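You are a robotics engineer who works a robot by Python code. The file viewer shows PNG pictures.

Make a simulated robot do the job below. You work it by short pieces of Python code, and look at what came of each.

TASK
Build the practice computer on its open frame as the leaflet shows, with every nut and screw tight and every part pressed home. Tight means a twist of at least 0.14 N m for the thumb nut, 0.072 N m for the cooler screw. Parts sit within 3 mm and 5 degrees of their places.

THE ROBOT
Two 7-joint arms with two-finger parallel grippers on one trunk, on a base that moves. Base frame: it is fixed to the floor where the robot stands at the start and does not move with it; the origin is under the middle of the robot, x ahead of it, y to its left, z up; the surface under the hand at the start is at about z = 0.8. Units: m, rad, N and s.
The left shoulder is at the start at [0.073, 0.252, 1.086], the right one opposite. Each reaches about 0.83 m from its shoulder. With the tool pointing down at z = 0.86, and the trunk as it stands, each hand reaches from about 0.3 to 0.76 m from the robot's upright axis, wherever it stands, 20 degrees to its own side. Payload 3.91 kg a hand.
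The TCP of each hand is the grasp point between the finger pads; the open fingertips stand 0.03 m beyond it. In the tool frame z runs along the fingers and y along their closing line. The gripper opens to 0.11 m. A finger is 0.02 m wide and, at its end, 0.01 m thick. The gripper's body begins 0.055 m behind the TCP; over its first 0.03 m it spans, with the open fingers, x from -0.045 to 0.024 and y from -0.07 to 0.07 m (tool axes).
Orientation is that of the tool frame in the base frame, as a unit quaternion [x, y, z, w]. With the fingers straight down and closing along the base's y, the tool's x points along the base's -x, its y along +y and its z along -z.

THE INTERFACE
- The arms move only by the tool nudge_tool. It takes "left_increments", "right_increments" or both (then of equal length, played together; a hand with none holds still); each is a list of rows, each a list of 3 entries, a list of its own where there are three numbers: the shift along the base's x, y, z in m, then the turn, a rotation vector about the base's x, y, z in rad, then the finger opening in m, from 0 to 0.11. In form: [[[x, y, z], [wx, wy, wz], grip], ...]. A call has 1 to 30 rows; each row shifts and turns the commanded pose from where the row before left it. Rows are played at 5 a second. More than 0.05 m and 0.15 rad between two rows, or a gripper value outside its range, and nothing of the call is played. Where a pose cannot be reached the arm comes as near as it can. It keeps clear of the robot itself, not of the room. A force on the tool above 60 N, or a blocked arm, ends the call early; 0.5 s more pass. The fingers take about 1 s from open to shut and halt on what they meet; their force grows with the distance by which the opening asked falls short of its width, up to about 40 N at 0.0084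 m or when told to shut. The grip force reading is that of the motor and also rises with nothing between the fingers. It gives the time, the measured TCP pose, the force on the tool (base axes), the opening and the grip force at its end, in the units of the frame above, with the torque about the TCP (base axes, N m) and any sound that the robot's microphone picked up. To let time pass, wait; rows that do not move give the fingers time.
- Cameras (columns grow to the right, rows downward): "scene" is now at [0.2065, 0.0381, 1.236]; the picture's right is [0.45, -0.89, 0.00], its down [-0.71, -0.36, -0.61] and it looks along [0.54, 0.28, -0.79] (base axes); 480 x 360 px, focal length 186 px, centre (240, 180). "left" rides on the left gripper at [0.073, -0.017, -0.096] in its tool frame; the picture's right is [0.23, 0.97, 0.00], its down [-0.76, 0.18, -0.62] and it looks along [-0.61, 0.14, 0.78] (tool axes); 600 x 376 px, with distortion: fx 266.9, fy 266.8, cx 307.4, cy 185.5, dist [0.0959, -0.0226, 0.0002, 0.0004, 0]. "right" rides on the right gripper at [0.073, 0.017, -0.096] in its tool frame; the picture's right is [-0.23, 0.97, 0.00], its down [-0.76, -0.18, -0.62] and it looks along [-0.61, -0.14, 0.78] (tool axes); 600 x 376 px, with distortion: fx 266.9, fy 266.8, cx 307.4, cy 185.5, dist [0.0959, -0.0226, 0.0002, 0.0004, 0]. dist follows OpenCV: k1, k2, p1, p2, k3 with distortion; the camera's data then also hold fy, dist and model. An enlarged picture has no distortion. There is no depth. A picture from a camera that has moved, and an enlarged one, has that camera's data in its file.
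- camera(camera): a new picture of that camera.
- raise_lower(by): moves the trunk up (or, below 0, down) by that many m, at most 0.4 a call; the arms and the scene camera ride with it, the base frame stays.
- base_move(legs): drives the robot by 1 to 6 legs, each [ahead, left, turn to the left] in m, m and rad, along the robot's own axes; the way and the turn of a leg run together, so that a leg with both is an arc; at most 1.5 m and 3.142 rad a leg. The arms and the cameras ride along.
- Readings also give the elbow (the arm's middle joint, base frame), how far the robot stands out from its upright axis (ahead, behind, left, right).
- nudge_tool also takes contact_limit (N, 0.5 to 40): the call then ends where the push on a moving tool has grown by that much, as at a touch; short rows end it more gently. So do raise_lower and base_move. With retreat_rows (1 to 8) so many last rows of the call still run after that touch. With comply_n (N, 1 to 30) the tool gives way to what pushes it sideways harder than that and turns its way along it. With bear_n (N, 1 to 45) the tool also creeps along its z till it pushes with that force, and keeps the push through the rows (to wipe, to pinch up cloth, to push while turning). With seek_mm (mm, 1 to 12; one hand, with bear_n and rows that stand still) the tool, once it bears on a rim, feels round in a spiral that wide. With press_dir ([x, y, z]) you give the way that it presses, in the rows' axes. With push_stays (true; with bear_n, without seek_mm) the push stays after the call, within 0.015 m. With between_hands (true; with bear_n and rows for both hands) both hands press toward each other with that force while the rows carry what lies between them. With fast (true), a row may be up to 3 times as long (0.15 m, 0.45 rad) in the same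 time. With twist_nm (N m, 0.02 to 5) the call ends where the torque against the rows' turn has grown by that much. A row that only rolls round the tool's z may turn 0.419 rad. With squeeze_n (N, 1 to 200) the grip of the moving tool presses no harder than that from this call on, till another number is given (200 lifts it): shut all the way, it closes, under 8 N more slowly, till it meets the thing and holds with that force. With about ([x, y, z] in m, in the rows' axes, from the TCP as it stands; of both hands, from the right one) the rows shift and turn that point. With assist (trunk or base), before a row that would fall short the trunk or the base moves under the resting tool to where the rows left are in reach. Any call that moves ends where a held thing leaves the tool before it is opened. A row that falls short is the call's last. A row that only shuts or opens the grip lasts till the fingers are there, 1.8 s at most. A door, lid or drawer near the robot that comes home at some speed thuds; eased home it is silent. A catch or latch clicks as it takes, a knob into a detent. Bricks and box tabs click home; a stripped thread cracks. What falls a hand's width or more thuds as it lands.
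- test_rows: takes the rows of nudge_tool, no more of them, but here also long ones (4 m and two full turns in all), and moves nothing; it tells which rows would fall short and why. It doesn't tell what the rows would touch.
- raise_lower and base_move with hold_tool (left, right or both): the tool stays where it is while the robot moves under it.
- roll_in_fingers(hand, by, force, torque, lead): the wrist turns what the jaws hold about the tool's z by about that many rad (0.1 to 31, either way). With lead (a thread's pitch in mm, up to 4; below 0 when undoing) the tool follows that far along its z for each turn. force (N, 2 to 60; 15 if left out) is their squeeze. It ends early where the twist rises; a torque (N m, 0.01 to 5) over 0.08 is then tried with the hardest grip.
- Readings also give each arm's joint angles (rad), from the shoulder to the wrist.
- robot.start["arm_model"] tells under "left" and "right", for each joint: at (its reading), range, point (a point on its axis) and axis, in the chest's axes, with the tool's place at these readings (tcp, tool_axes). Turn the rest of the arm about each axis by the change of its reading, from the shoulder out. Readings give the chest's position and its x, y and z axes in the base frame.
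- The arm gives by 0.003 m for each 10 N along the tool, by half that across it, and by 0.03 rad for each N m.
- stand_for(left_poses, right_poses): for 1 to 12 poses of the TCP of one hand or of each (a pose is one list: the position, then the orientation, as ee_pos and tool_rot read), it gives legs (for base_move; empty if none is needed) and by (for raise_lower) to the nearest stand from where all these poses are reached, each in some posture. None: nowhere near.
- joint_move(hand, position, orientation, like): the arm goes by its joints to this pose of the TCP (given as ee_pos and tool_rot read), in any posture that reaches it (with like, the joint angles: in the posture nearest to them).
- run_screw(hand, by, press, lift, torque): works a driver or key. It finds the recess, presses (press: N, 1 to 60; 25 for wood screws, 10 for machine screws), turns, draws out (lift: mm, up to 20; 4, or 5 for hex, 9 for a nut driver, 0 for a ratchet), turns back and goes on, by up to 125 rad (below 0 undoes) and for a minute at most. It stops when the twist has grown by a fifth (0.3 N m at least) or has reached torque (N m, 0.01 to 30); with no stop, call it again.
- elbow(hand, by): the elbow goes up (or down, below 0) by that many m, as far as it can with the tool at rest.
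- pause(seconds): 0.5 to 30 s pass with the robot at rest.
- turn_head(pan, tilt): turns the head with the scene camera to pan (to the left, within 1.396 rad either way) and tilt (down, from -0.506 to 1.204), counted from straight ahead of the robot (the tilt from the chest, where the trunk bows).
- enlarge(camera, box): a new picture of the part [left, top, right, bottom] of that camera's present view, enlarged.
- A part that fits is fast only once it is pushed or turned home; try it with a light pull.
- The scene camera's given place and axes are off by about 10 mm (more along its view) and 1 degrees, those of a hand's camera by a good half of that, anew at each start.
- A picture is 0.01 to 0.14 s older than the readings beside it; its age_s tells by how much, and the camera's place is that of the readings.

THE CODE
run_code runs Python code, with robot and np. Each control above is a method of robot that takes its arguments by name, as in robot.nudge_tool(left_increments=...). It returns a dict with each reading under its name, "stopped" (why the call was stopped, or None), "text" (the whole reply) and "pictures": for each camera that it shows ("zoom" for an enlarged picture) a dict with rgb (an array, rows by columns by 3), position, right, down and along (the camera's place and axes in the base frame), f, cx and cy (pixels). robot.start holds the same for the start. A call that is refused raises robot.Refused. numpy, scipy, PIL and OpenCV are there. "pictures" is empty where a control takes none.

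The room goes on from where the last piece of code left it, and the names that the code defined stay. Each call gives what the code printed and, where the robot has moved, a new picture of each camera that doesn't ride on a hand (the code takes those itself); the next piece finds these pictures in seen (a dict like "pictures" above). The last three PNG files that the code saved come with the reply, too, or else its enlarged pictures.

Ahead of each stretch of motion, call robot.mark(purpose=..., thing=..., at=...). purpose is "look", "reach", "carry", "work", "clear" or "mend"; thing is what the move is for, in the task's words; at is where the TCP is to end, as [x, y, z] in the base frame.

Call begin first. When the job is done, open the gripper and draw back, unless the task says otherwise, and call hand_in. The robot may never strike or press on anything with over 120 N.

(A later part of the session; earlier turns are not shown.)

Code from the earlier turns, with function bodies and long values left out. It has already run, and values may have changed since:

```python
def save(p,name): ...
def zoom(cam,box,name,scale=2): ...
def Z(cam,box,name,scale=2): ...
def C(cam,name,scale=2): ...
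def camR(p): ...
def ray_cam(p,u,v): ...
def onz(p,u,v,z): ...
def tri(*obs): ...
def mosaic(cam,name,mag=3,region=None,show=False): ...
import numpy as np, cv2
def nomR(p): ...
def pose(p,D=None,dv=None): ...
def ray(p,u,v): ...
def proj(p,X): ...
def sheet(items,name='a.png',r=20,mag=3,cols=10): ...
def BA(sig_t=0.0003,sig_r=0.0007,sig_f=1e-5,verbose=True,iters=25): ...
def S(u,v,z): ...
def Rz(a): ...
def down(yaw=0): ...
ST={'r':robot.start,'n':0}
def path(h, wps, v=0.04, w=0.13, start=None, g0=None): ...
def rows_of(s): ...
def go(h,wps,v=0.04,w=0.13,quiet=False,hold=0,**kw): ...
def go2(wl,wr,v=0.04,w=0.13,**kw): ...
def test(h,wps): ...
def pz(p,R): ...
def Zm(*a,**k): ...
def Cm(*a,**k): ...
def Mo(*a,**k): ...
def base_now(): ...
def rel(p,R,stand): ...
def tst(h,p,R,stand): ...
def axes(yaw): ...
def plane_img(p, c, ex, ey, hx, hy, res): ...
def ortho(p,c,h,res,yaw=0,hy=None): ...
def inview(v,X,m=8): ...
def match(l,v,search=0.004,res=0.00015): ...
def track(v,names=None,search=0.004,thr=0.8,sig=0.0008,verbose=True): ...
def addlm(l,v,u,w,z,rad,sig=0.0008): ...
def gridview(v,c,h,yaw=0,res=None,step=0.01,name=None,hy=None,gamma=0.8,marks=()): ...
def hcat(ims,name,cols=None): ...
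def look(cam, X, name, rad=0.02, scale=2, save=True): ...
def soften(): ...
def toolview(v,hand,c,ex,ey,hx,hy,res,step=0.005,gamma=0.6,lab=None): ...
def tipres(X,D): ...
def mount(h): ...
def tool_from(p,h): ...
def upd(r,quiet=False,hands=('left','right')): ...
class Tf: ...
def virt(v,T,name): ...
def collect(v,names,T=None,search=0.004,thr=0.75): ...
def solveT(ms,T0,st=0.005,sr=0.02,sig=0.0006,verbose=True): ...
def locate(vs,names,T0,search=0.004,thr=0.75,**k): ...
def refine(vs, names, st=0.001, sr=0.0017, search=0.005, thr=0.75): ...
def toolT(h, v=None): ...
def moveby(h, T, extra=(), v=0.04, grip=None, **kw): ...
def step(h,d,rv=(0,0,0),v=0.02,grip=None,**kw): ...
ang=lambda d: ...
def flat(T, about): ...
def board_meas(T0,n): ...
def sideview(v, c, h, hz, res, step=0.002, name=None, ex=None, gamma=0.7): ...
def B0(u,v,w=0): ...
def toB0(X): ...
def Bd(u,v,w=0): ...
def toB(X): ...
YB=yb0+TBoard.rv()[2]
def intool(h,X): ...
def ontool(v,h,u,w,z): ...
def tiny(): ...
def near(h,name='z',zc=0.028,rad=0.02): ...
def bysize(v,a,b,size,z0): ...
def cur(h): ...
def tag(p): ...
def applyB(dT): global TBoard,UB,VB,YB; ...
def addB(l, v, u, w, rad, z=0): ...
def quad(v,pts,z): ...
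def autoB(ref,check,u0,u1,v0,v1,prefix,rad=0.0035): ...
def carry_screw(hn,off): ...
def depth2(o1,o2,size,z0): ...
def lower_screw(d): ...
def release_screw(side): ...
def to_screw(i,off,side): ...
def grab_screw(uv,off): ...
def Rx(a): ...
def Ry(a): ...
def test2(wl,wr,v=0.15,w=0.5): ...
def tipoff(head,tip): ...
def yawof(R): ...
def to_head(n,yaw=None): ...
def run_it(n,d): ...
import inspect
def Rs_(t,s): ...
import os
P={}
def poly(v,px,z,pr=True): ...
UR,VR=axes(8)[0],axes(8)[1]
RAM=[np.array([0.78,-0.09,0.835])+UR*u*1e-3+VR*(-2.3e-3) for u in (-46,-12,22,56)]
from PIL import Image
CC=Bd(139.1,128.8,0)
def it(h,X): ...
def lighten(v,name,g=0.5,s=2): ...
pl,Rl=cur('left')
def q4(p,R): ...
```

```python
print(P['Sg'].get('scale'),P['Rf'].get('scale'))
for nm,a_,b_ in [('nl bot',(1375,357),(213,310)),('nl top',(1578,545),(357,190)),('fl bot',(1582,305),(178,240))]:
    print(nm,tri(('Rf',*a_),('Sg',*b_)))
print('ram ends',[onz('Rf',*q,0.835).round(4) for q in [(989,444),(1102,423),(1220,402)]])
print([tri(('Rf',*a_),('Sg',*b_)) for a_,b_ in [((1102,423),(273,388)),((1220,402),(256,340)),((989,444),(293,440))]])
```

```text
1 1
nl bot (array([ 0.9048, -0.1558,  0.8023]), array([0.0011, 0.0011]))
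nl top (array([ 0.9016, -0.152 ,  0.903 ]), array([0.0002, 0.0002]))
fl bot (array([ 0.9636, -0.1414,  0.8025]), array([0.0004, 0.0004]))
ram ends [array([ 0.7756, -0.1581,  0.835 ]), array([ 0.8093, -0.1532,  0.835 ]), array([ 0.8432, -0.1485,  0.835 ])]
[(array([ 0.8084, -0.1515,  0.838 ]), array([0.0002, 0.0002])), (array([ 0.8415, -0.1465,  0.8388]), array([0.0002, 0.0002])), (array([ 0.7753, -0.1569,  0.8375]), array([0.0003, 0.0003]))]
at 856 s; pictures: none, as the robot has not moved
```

```python
import time
PSU=np.array([0.947,-0.207,0.902])
poses={'ram4':('right',RAM[3]+[0,0,0.022],down(-82)),'ram4up':('right',RAM[3]+[0,0,0.08],down(-82)),
 'slot1':('right',Bd(135,66,55),down(YB)),'slot1up':('right',Bd(135,66,110),down(YB)),
 'gpuP':('right',np.array([0.45,-0.16,0.845]),down(-82)),
 'gpuS':('left',Bd(40,110,90),down(YB-90)),'gpuS2':('left',Bd(40,110,90),down(YB+90)),
 'nicS':('left',Bd(4,150,75),down(YB-90)),'nicS2':('left',Bd(4,150,75),down(YB+90))}
t0=time.time()
for st_ in [(0.1004,0.1666,-0.003),(0.14,0.13,-0.003),(0.12,0.08,0.15),(0.14,0.05,0.2),(0.1,0.05,0.3),(0.16,0.0,0.3)]:
    print(st_,{k:str(tst(h,p_,R_,st_))[:40] for k,(h,p_,R_) in poses.items()})
print(time.time()-t0)
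```

```text
(0.1004, 0.1666, -0.003) {'ram4': 'row 1: the arm is stretched; short by 0.', 'ram4up': 'row 1: the arm is stretched; short by 0.', 'slot1': 'row 2: the arm would meet the other arm;', 'slot1up': 'row 2: the arm would meet the other arm;', 'gpuP': 'ok', 'gpuS': 'ok', 'gpuS2': 'row 2: joint 1, 7 at its end (1 is at th', 'nicS': 'row 2: joint 4 at its end (1 is at the s', 'nicS2': 'row 2: joint 4 at its end (1 is at the s'}
(0.14, 0.13, -0.003) {'ram4': 'ok', 'ram4up': 'ok', 'slot1': 'row 2: the arm would meet the other arm;', 'slot1up': 'row 2: the arm would meet the other arm;', 'gpuP': 'row 1: joint 4 at its end (1 is at the s', 'gpuS': 'row 2: joint 4 at its end (1 is at the s', 'gpuS2': 'row 2: joint 4 at its end (1 is at the s', 'nicS': 'row 1: joint 4 at its end (1 is at the s', 'nicS2': 'row 1: joint 4 at its end (1 is at the s'}
(0.12, 0.08, 0.15) {'ram4': 'ok', 'ram4up': 'ok', 'slot1': 'row 1: the arm would meet the other arm;', 'slot1up': 'row 1: the arm would meet the other arm;', 'gpuP': 'row 1: joint 4 at its end (1 is at the s', 'gpuS': 'ok', 'gpuS2': 'row 1: joint 1, 4, 7 at its end (1 is at', 'nicS': 'row 2: joint 4 at its end (1 is at the s', 'nicS2': 'row 1: joint 4 at its end (1 is at the s'}
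(0.14, 0.05, 0.2) {'ram4': 'ok', 'ram4up': 'ok', 'slot1': 'row 1: the arm would meet the other arm;', 'slot1up': 'row 1: the arm would meet the other arm;', 'gpuP': 'row 1: joint 4 at its end (1 is at the s', 'gpuS': 'row 2: joint 4 at its end (1 is at the s', 'gpuS2': 'row 1: joint 4, 7 at its end (1 is at th', 'nicS': 'row 2: joint 4 at its end (1 is at the s', 'nicS2': 'row 1: joint 4 at its end (1 is at the s'}
(0.1, 0.05, 0.3) {'ram4': 'ok', 'ram4up': 'ok', 'slot1': 'ok', 'slot1up': 'ok', 'gpuP': 'row 1: joint 4 at its end (1 is at the s', 'gpuS': 'ok', 'gpuS2': 'ok', 'nicS': 'ok', 'nicS2': 'ok'}
(0.16, 0.0, 0.3) {'ram4': 'ok', 'ram4up': 'ok', 'slot1': 'row 1: the arm would meet the other arm;', 'slot1up': 'row 1: the arm would meet the other arm;', 'gpuP': 'row 1: joint 4 at its end (1 is at the s', 'gpuS': 'ok', 'gpuS2': 'ok', 'nicS': 'row 2: joint 4 at its end (1 is at the s', 'nicS2': 'row 1: joint 4 at its end (1 is at the s'}
18.353491067886353
at 856 s; pictures: scene
```

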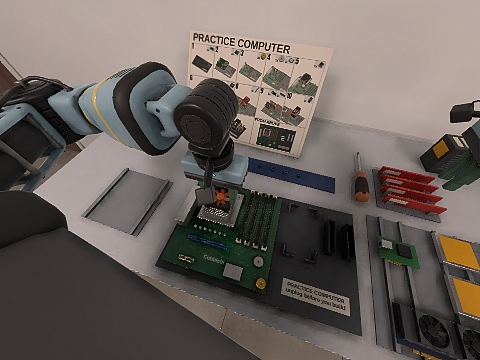

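```python
pl,Rl=cur('left')
park=np.array([0.52,0.52,1.0])
robot.mark(purpose='clear',thing='fan',at=park.tolist())
go('left',[(pl+[0,0,0.0002],None,0.062,0.0001),(pl+[0,0,0.04],None,0.062,0.02),(park,down(-10),0.045)])
look('scene',CC+[0,0,0.055],'zs',0.04)
for st_ in [(0.09,0.2,0.2),(0.1,0.19,0.2),(0.1004,0.1666,0.2),(0.095,0.18,0.25)]:
    print(st_,{k:str(tst(h,p_,R_,st_))[:40] for k,(h,p_,R_) in poses.items()})
```

```text
t=858.9 stopped=None
 left p=[0.523  0.5218 1.0016] rv=[ 0.15 -0.11 -9.98] w=0.0450 ff=0.0 F=[-0.4 -1.1 -0.1] M=[-0.02 -0.02  0.  ]
 err [3.  1.8 1.6] [ 0.14 -0.12  0.02]
(0.09, 0.2, 0.2) {'ram4': 'ok', 'ram4up': 'ok', 'slot1': 'ok', 'slot1up': 'ok', 'gpuP': 'ok', 'gpuS': 'ok', 'gpuS2': 'row 2: joint 1, 7 at its end (1 is at th', 'nicS': 'ok', 'nicS2': 'row 2: joint 1, 7 at its end (1 is at th'}
(0.1, 0.19, 0.2) {'ram4': 'ok', 'ram4up': 'ok', 'slot1': 'ok', 'slot1up': 'ok', 'gpuP': 'ok', 'gpuS': 'ok', 'gpuS2': 'row 2: joint 1, 7 at its end (1 is at th', 'nicS': 'ok', 'nicS2': 'row 2: joint 1, 4, 7 at its end (1 is at'}
(0.1004, 0.1666, 0.2) {'ram4': 'ok', 'ram4up': 'ok', 'slot1': 'ok', 'slot1up': 'ok', 'gpuP': 'ok', 'gpuS': 'ok', 'gpuS2': 'row 2: joint 1, 7 at its end (1 is at th', 'nicS': 'ok', 'nicS2': 'row 2: joint 1, 4, 7 at its end (1 is at'}
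(0.095, 0.18, 0.25) {'ram4': 'ok', 'ram4up': 'ok', 'slot1': 'ok', 'slot1up': 'ok', 'gpuP': 'ok', 'gpuS': 'ok', 'gpuS2': 'row 2: joint 1, 7 at its end (1 is at th', 'nicS': 'ok', 'nicS2': 'row 2: joint 1, 7 at its end (1 is at th'}
at 859 s; pictures: scene, zs.png
```

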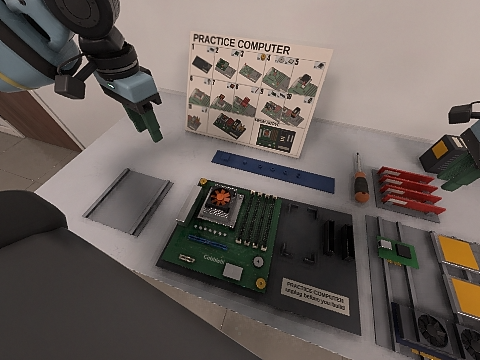

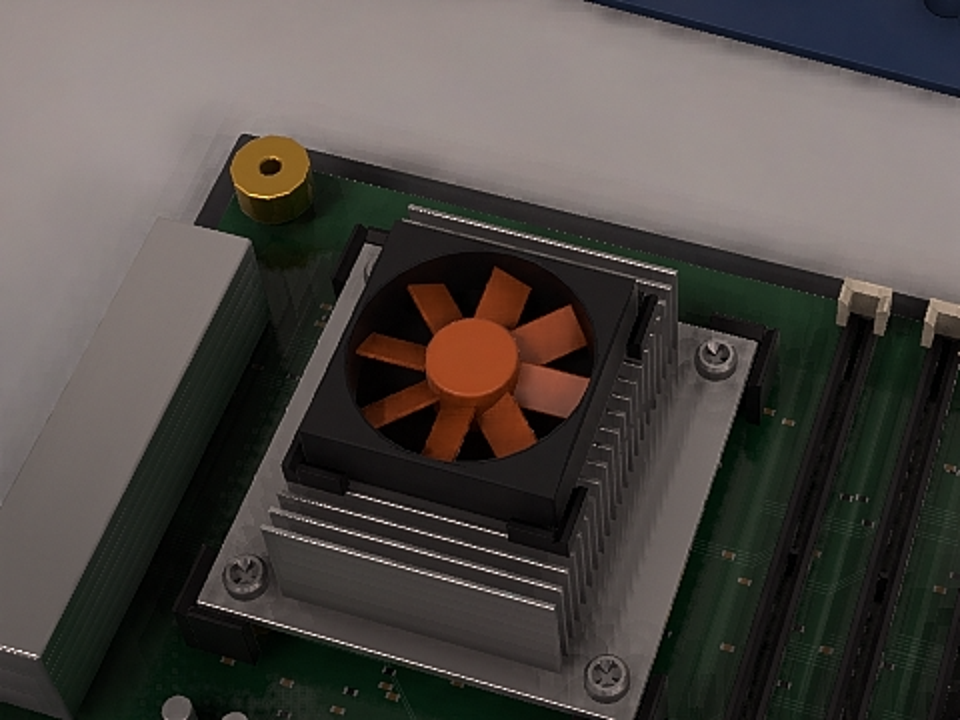

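```python
Zm('scene',(182,76,262,136),'a'); Zm('scene',(245,72,325,132),'b'); Zm('scene',(225,100,315,167),'c')
```

```text
at 859 s; pictures: a.png, b.png, c.png
```

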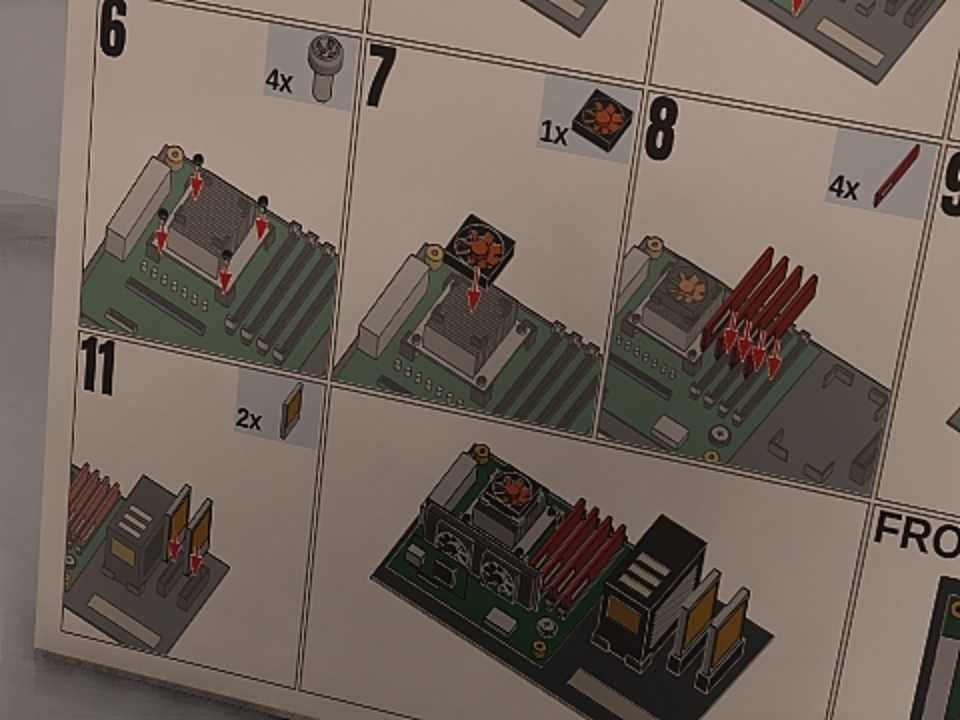

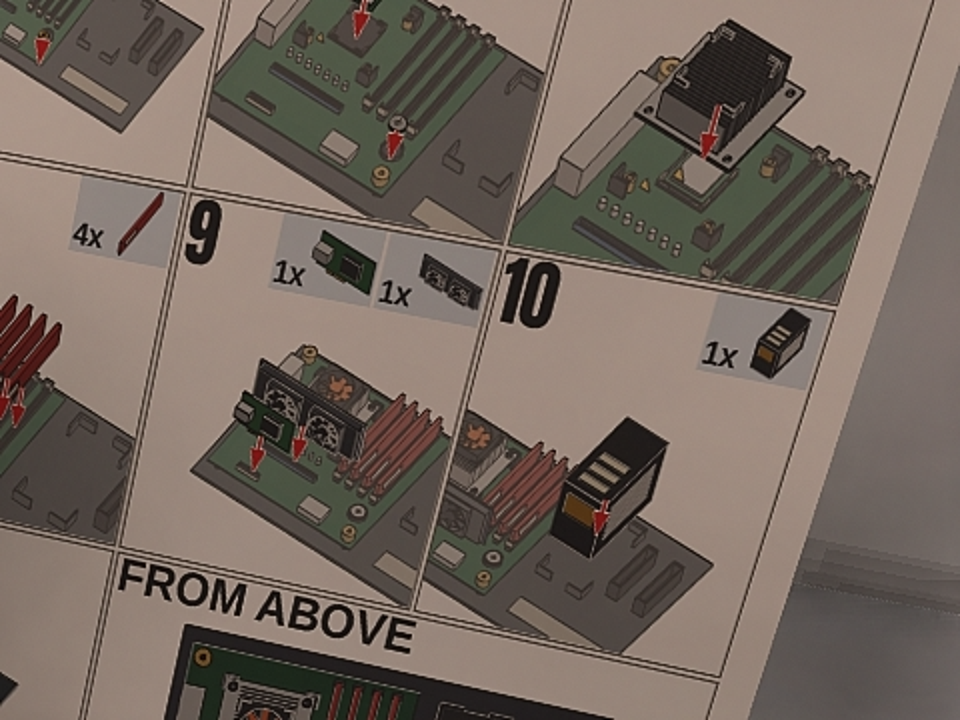

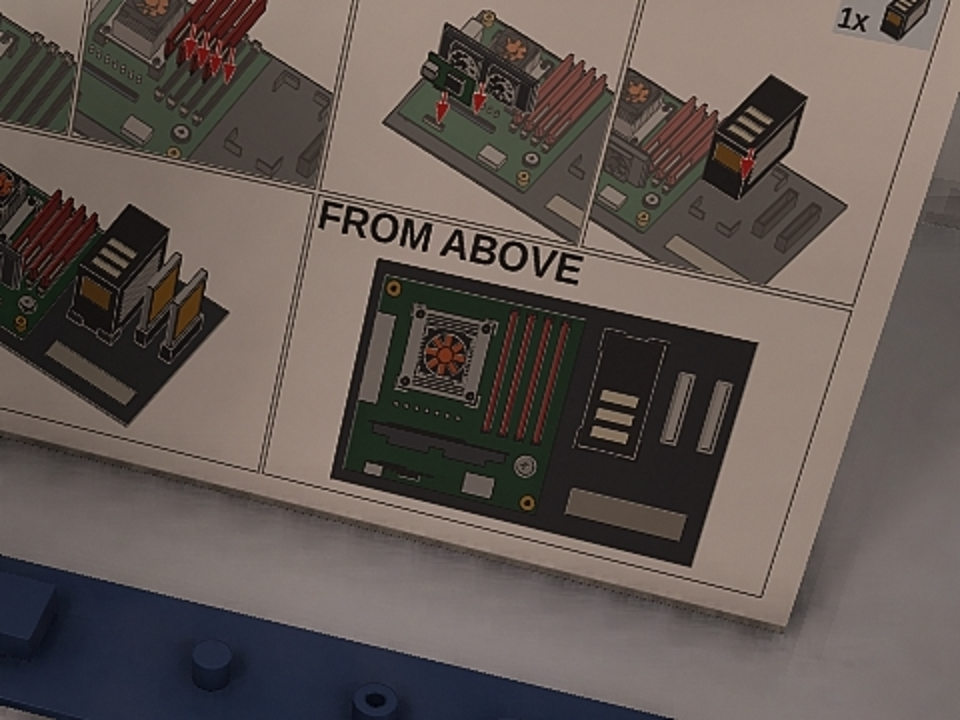

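```python
robot.mark(purpose='reach',thing='memory stick',at=cur('right')[0].tolist())
r=upd(robot.base_move(legs=[[-0.005,0.015,0.22]],hold_tool='right')); print(base_now())
r=upd(robot.turn_head(pan=0.0,tilt=0.85),quiet=True)
Mo('scene','Sh',4,region=(100,100,480,360),show=False); tiny()
Image.fromarray(P['Sh']['rgb']).save('a.png')
gridview('Sh',np.array([0.78,-0.09,0.837]),0.1,8,0.0002,0.01,'b')
```

```text
t=861.5 stopped=None
 left p=[0.4281 0.621  1.0019] rv=[ 0.17 -0.07  2.78] w=0.0450 ff=0.1 F=[ 0.1 -0.1  0. ] M=[0.01 0.01 0.  ]
 right p=[ 0.735  -0.0978  0.945 ] rv=[ -0.25  -0.07 -81.82] w=0.0204 ff=0.2 F=[-0.2  0.   0.1] M=[ 0.04 -0.01  0.01]
[0.0928 0.1873 0.221 ]
at 863 s; pictures: scene, tiny.png, a.png, b.png
```

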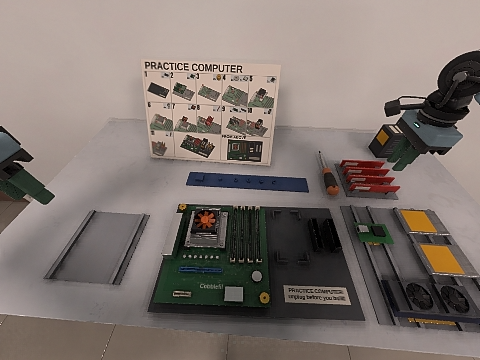

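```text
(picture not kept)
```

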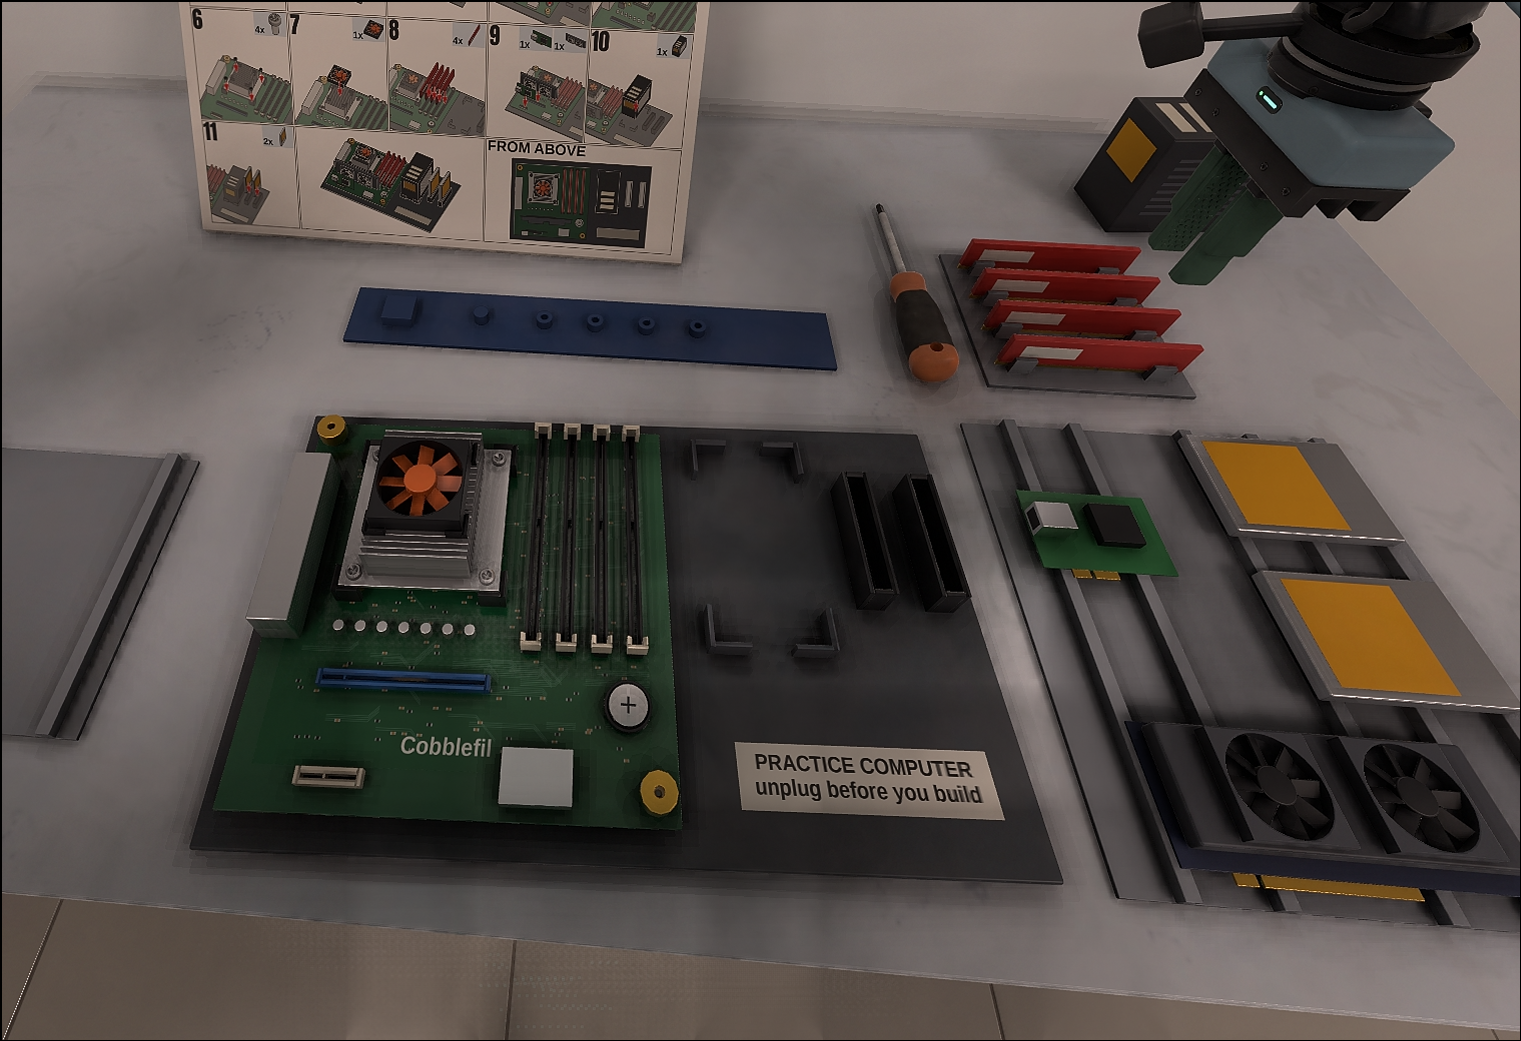

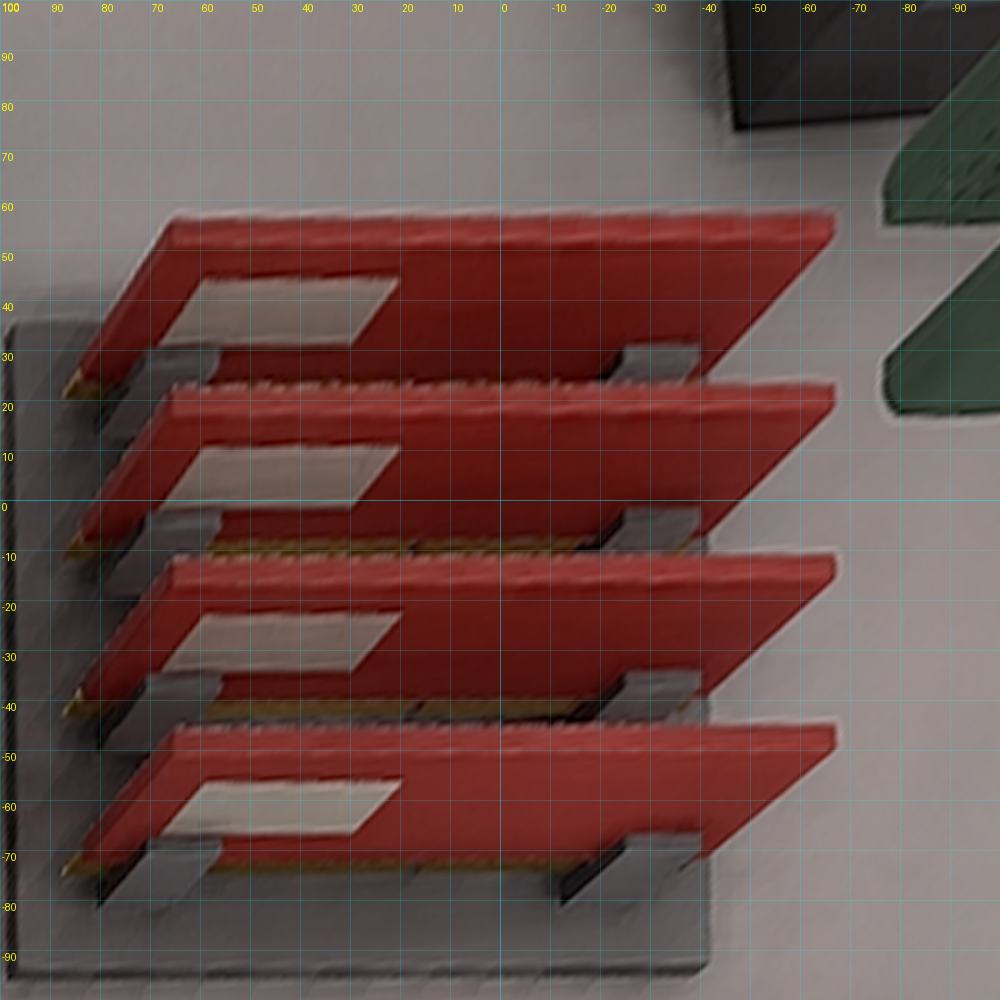

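```python
RAM=[np.array([0.7328,-0.0965,0.837])+UR*0.034*i for i in range(4)]
robot.mark(purpose='reach',thing='memory stick',at=(RAM[0]+[0,0,0.022]).tolist())
go('right',[(RAM[0]+[0,0,0.06],down(-82),0.02,0.025),(RAM[0]+[0,0,0.040],down(-82),0.02,0.01)])
Mo('right','Rg',3,region=(100,0,500,260),show=False); tiny()
Image.fromarray(P['Rg']['rgb']).save('a.png')
```

```text
t=863.9 stopped=None
 right p=[ 0.7325 -0.0966  0.8764] rv=[ -0.29  -0.12 -81.89] w=0.0204 ff=0.1 F=[-0.4  0.4  0. ] M=[ 0.01 -0.02 -0.01]
 err [-0.3 -0.1 -0.6] [-0.27  0.09  0.11]
at 864 s; pictures: scene, tiny.png, a.png
```

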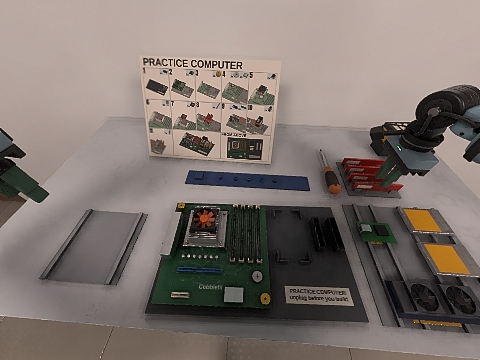

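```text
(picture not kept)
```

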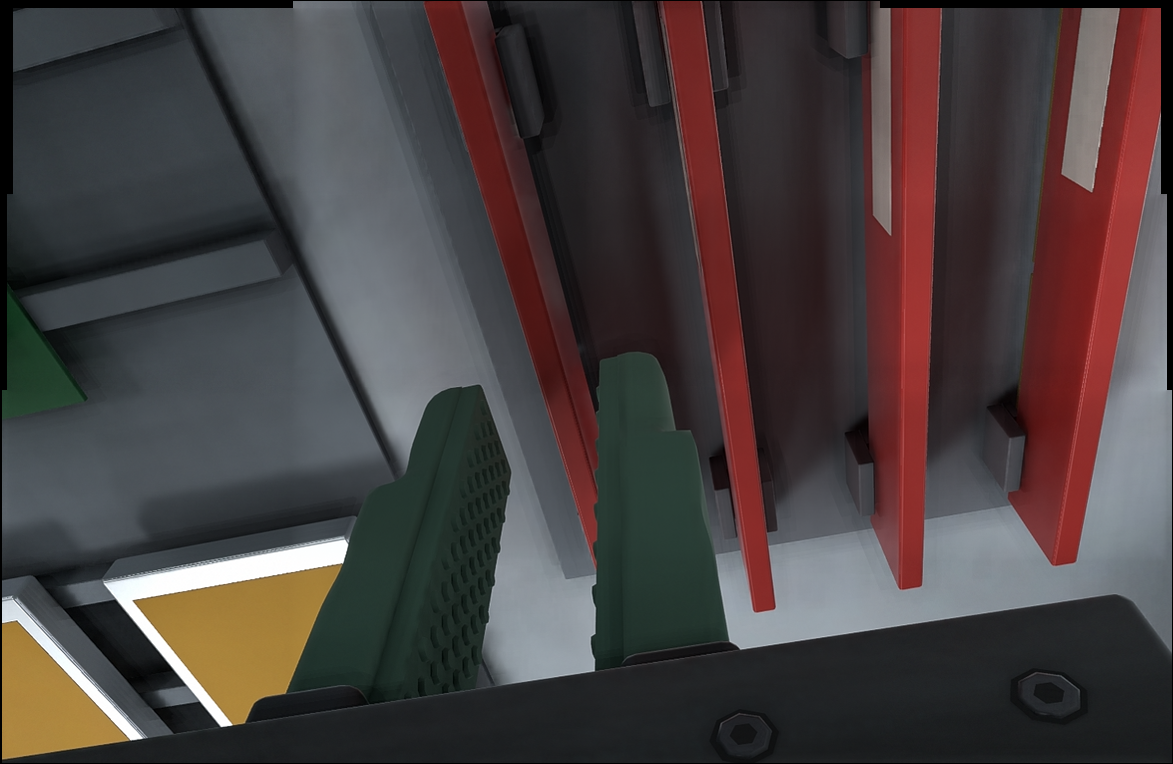

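```python
for z in (0.835,0.837,0.839):
    Q=[onz('Rg',*q,z) for q in [(764,610),(910,588),(1064,564)]]
    print(z,[it('right',q) for q in Q])
    print('   s1',[it('right',onz('Rg',*q,z)) for q in [(427,3),(464,3),(592,560),(537,380),(567,380)]])
    print('   s2',[it('right',onz('Rg',*q,z)) for q in [(665,3),(701,3),(753,610),(775,609)]])
print([tri(('Rf',*a_),('Rg',*b_)) for a_,b_ in [((989,444),(764,610)),((1102,423),(910,588)),((1220,402),(1064,564))]])
print([tri(('Sh',*a_),('Rg',*b_)) for a_,b_ in [((1180,311),(764,610)),((1159,279),(910,588)),((1140,249),(1064,564))]])
```

```text
0.835 [array([-67.4 ,  33.95,  41.6 ]), array([-67.5 ,  68.11,  41.53]), array([-67.36, 102.41,  41.45])]
   s1 [array([64.92, -2.52, 41.1 ]), array([63.78,  2.72, 41.09]), array([-43.28,  -2.93,  41.58]), array([ 3.2 , -3.07, 41.37]), array([ 1.97,  2.57, 41.37])]
   s2 [array([57.58, 31.21, 41.06]), array([56.47, 36.31, 41.05]), array([-66.84,  31.37,  41.6 ]), array([-67.63,  36.57,  41.6 ])]
0.837 [array([-65.42,  33.83,  39.59]), array([-65.52,  67.5 ,  39.52]), array([-65.38, 101.31,  39.44])]
   s1 [array([65.  , -2.12, 39.1 ]), array([63.88,  3.05, 39.09]), array([-41.65,  -2.52,  39.57]), array([ 4.17, -2.66, 39.37]), array([ 2.96,  2.9 , 39.36])]
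   s2 [array([57.77, 31.12, 39.06]), array([56.68, 36.15, 39.05]), array([-64.87,  31.28,  39.6 ]), array([-65.64,  36.41,  39.59])]
0.839 [array([-63.44,  33.71,  37.58]), array([-63.54,  66.89,  37.51]), array([-63.4 , 100.21,  37.44])]
   s1 [array([65.09, -1.72, 37.1 ]), array([63.98,  3.38, 37.09]), array([-40.01,  -2.12,  37.56]), array([ 5.14, -2.25, 37.36]), array([ 3.95,  3.23, 37.36])]
   s2 [array([57.96, 31.04, 37.06]), array([56.88, 36.  , 37.05]), array([-62.9 ,  31.2 ,  37.59]), array([-63.66,  36.25,  37.58])]
[(array([ 0.7753, -0.1572,  0.8365]), array([0.0001, 0.0001])), (array([ 0.8086, -0.152 ,  0.837 ]), array([0.0002, 0.0002])), (array([ 0.8427, -0.148 ,  0.8361]), array([0.0001, 0.0001]))]
[(array([ 0.7749, -0.1561,  0.8387]), array([0.0007, 0.0007])), (array([ 0.8078, -0.1511,  0.8387]), array([0.0004, 0.0004])), (array([ 0.8407, -0.1459,  0.8391]), array([0.0005, 0.0005]))]
at 864 s; pictures: none, as the robot has not moved
```

```python
def onx(v,h,px,x):
    o,d=ray(v,*px); Ti=toolT(h).inv(); o2=Ti(o); d2=Ti(o+d)-o2; return ((o2+d2*(x-o2[0])/d2[0])*1000).round(1)
def ony(v,h,px,y):
    o,d=ray(v,*px); Ti=toolT(h).inv(); o2=Ti(o); d2=Ti(o+d)-o2; return ((o2+d2*(y-o2[1])/d2[1])*1000).round(1)
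print([onx('Rg','right',q,0.010) for q in [(600,360),(655,356),(668,385),(677,431),(693,431),(728,642),(597,668)]])
ims=[gridview(v,Bd(135,36,7),0.04,YB,0.00015,0.01,None,hy=0.085) if False else gridview(v,Bd(135,36,7),0.085,YB,0.00015,0.01,None,hy=0.045) for v in ('Sf','Sh')]
hcat(ims,'a')
```

```text
[array([10. , 11. , 30.1]), array([10. , 20.6, 27.4]), array([10. , 22.1, 16.4]), array([10. , 22.6,  2.1]), array([10. , 24.9,  1.3]), array([ 10. ,  25. , -40.7]), array([ 10. ,  11.2, -41.6])]
at 864 s; pictures: none, as the robot has not moved
```

```python
print([type(i) for i in ims], os.path.getmtime('a.png')-time.time())
hcat(ims,'slots',2)
```

```text
[<class 'PIL.Image.Image'>, <class 'PIL.Image.Image'>] -12.624794960021973
at 864 s; pictures: none, as the robot has not moved
```

```python
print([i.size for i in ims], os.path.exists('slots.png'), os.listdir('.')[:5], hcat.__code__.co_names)
def side(ims,name):
    W=sum(i.width for i in ims); Hh=max(i.height for i in ims); o=Image.new('RGB',(W,Hh)); x=0
    for i in ims: o.paste(i,(x,0)); x+=i.width
    o.save(name+'.png')
side(ims,'slots')
```

```text
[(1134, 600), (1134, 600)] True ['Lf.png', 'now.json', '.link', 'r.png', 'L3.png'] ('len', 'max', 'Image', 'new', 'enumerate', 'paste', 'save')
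at 864 s; pictures: none, as the robot has not moved
```

View /workdir/runs/start0/slots.png

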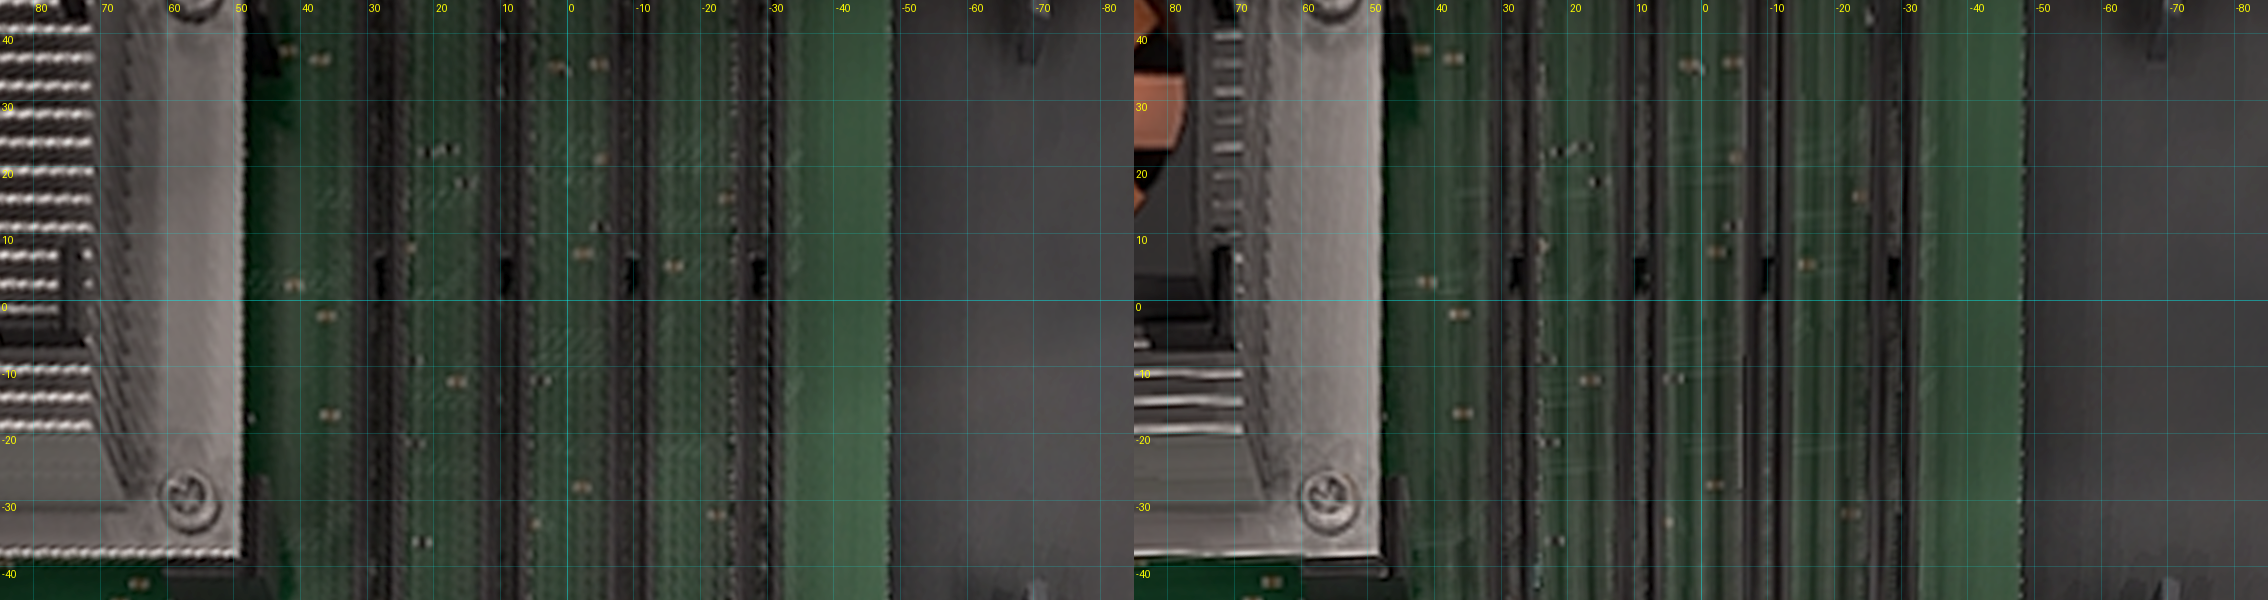

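```python
SLV=[63.8,44.9,26.1,7.2]; SLU=133.0
pr,Rr=cur('right')
robot.mark(purpose='reach',thing='memory stick',at=(pr-[0,0,0.018]).tolist())
step('right',[0,0,-0.018],rv=(0.2,0,-0.1),v=0.006,grip=0.014)
step('right',[0,0,0],grip=0.0,squeeze_n=200)
def carry_ram(i,extra=np.zeros(3)):
    pr,Rr=cur('right'); hov=Bd(SLU,SLV[i],0)+extra; hov[2]=0.902
    wr=[(pr+[0,0,0.018],None,None,0.007),(pr+[-0.005,0.005,0.075],down(-80),None,0.03),((pr+hov)/2*[1,1,0]+[0,0,0.95],down(-35),None),(hov+[0.012,-0.03,0.03],down(YB-3),None),(hov,down(YB),None,0.012)]
    t=test('right',wr); print(t)
    if not t.startswith('every'): return
    robot.mark(purpose='carry',thing='memory stick',at=hov.tolist())
    go('right',wr)
print(ST['r']['right_width'])
near('right','z',0.035,0.05)
```

```text
t=864.9 stopped=None
 right p=[ 0.7322 -0.0976  0.8584] rv=[  0.19   0.07 -82.16] w=0.0137 ff=0.0 F=[ 0.1 -0.3  0.3] M=[ 0.02  0.   -0.01]
 err [-0.3 -1.1  0. ] [ 0.24 -0.16 -0.17]
t=865.4 stopped=None
 right p=[ 0.7323 -0.0973  0.8583] rv=[  0.15   0.11 -82.14] w=0.0042 ff=40.3 F=[-1.2  0.2  0. ] M=[0.   0.02 0.07]
 >> left_mean force: [-0.32, 0.28, 0.17] | right_mean force: [-0.62, -0.25, -0.3]
 err [ 0.1  0.3 -0. ] [-0.    0.05  0.02]
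0.0042
at 865 s; pictures: scene, z.png
```

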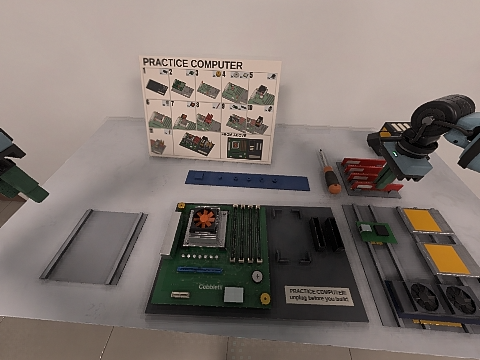

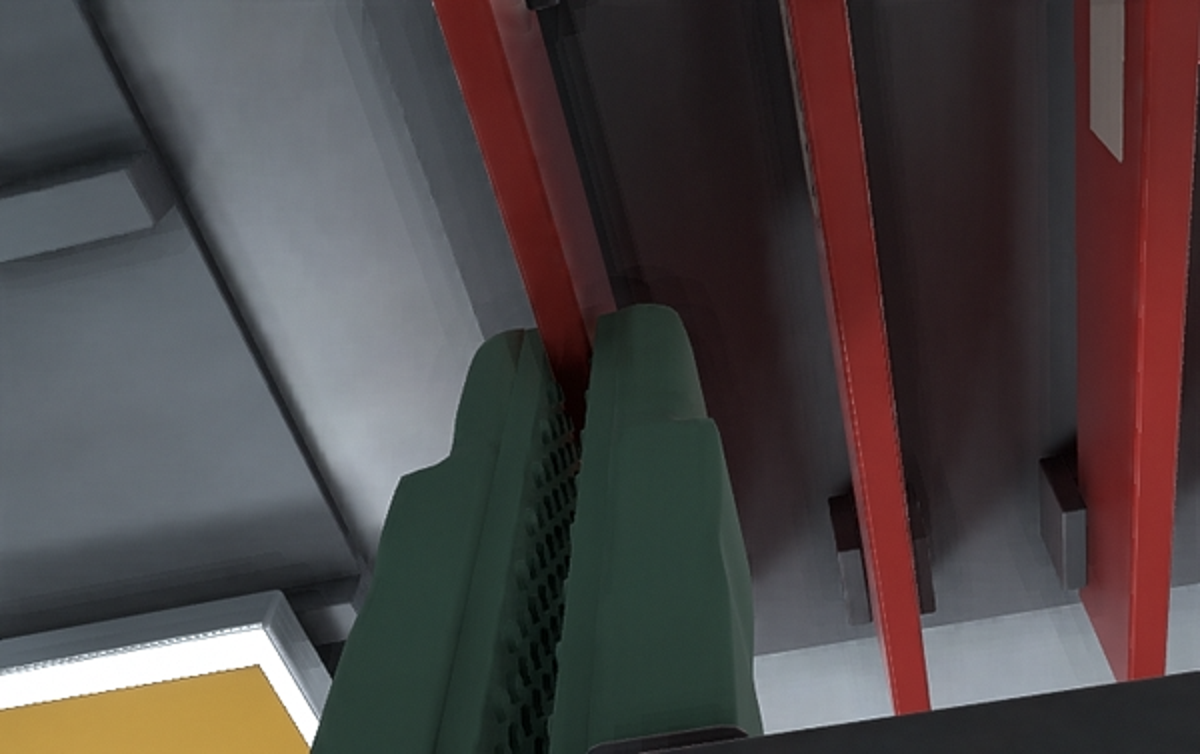

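```python
Tg_=toolT('right')
def ony_v(v,h,px,y):
    o,d=ray(v,*px); Ti=toolT(h,v).inv(); o2=Ti(o); d2=Ti(o+d)-o2; return ((o2+d2*(y-o2[1])/d2[1])*1000).round(2)
try:
    print(ony_v('Rg','right',(890,236),0.0653), ony_v('z','right',(1122,162),0.0653))
except Exception as e: print(e)
print(ony('z','right',(1122,162),0.0653), [it('right',ontool('z','right',*q,0.0225)) for q in [(433,3),(491,3),(537,325),(789,3),(846,3),(1146,3),(1198,3)]])
carry_ram(0)
Mo('right','Ri',3,region=(100,0,500,260),show=False); tiny()
Image.fromarray(P['Ri']['rgb']).save('a.png'); look('scene',Bd(90,60,20),'zs',0.04)
```

```text
[14.51 65.3  30.83] [15.01 65.3  31.56]
[15.  65.3 31.6] [array([48.88, -2.88, 22.5 ]), array([47.68,  2.59, 22.5 ]), array([13.9 , -2.79, 22.5 ]), array([41.56, 30.71, 22.5 ]), array([40.39, 36.09, 22.5 ]), array([34.22, 64.41, 22.5 ]), array([33.15, 69.31, 22.5 ])]
every row is in reach
t=870.3 stopped=None
 right p=[0.5062 0.2715 0.9036] rv=[-0.04  0.05 10.43] w=0.0041 ff=39.9 F=[ 0.1  0.1 -1.1] M=[ 0.02  0.05 -0.03]
 err [0.8 0.5 1.6] [-0.04  0.05 -0.14]
at 870 s; pictures: scene, tiny.png, a.png, zs.png
```

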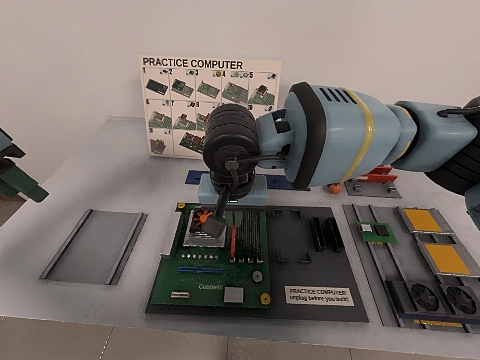

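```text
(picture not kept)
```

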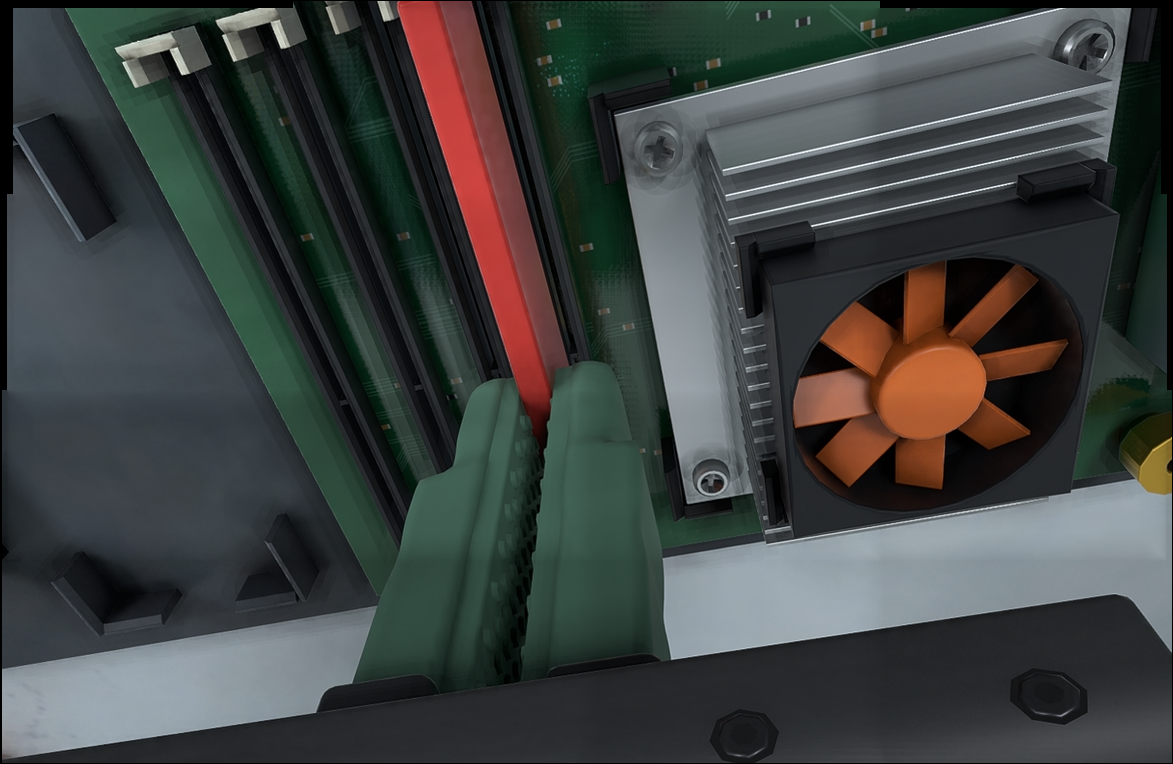

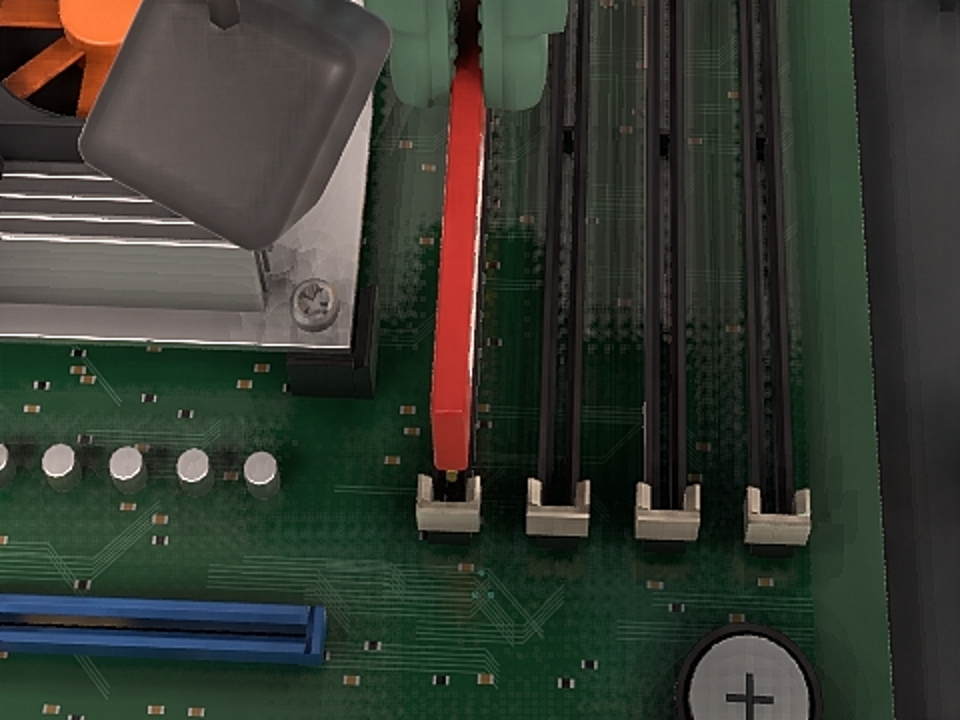

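```python
look('right',Bd(72,35,12),'z2',0.022,save=False); lighten('z2','a',0.6)
look('right',Bd(125,40,6),'z3',0.022,save=False); lighten('z3','b',0.5)
gridview('Sh',Bd(133,36,14),0.045,YB,0.00012,0.005,'c',hy=0.08)
```

```text
at 870 s; pictures: a.png, b.png, c.png
```

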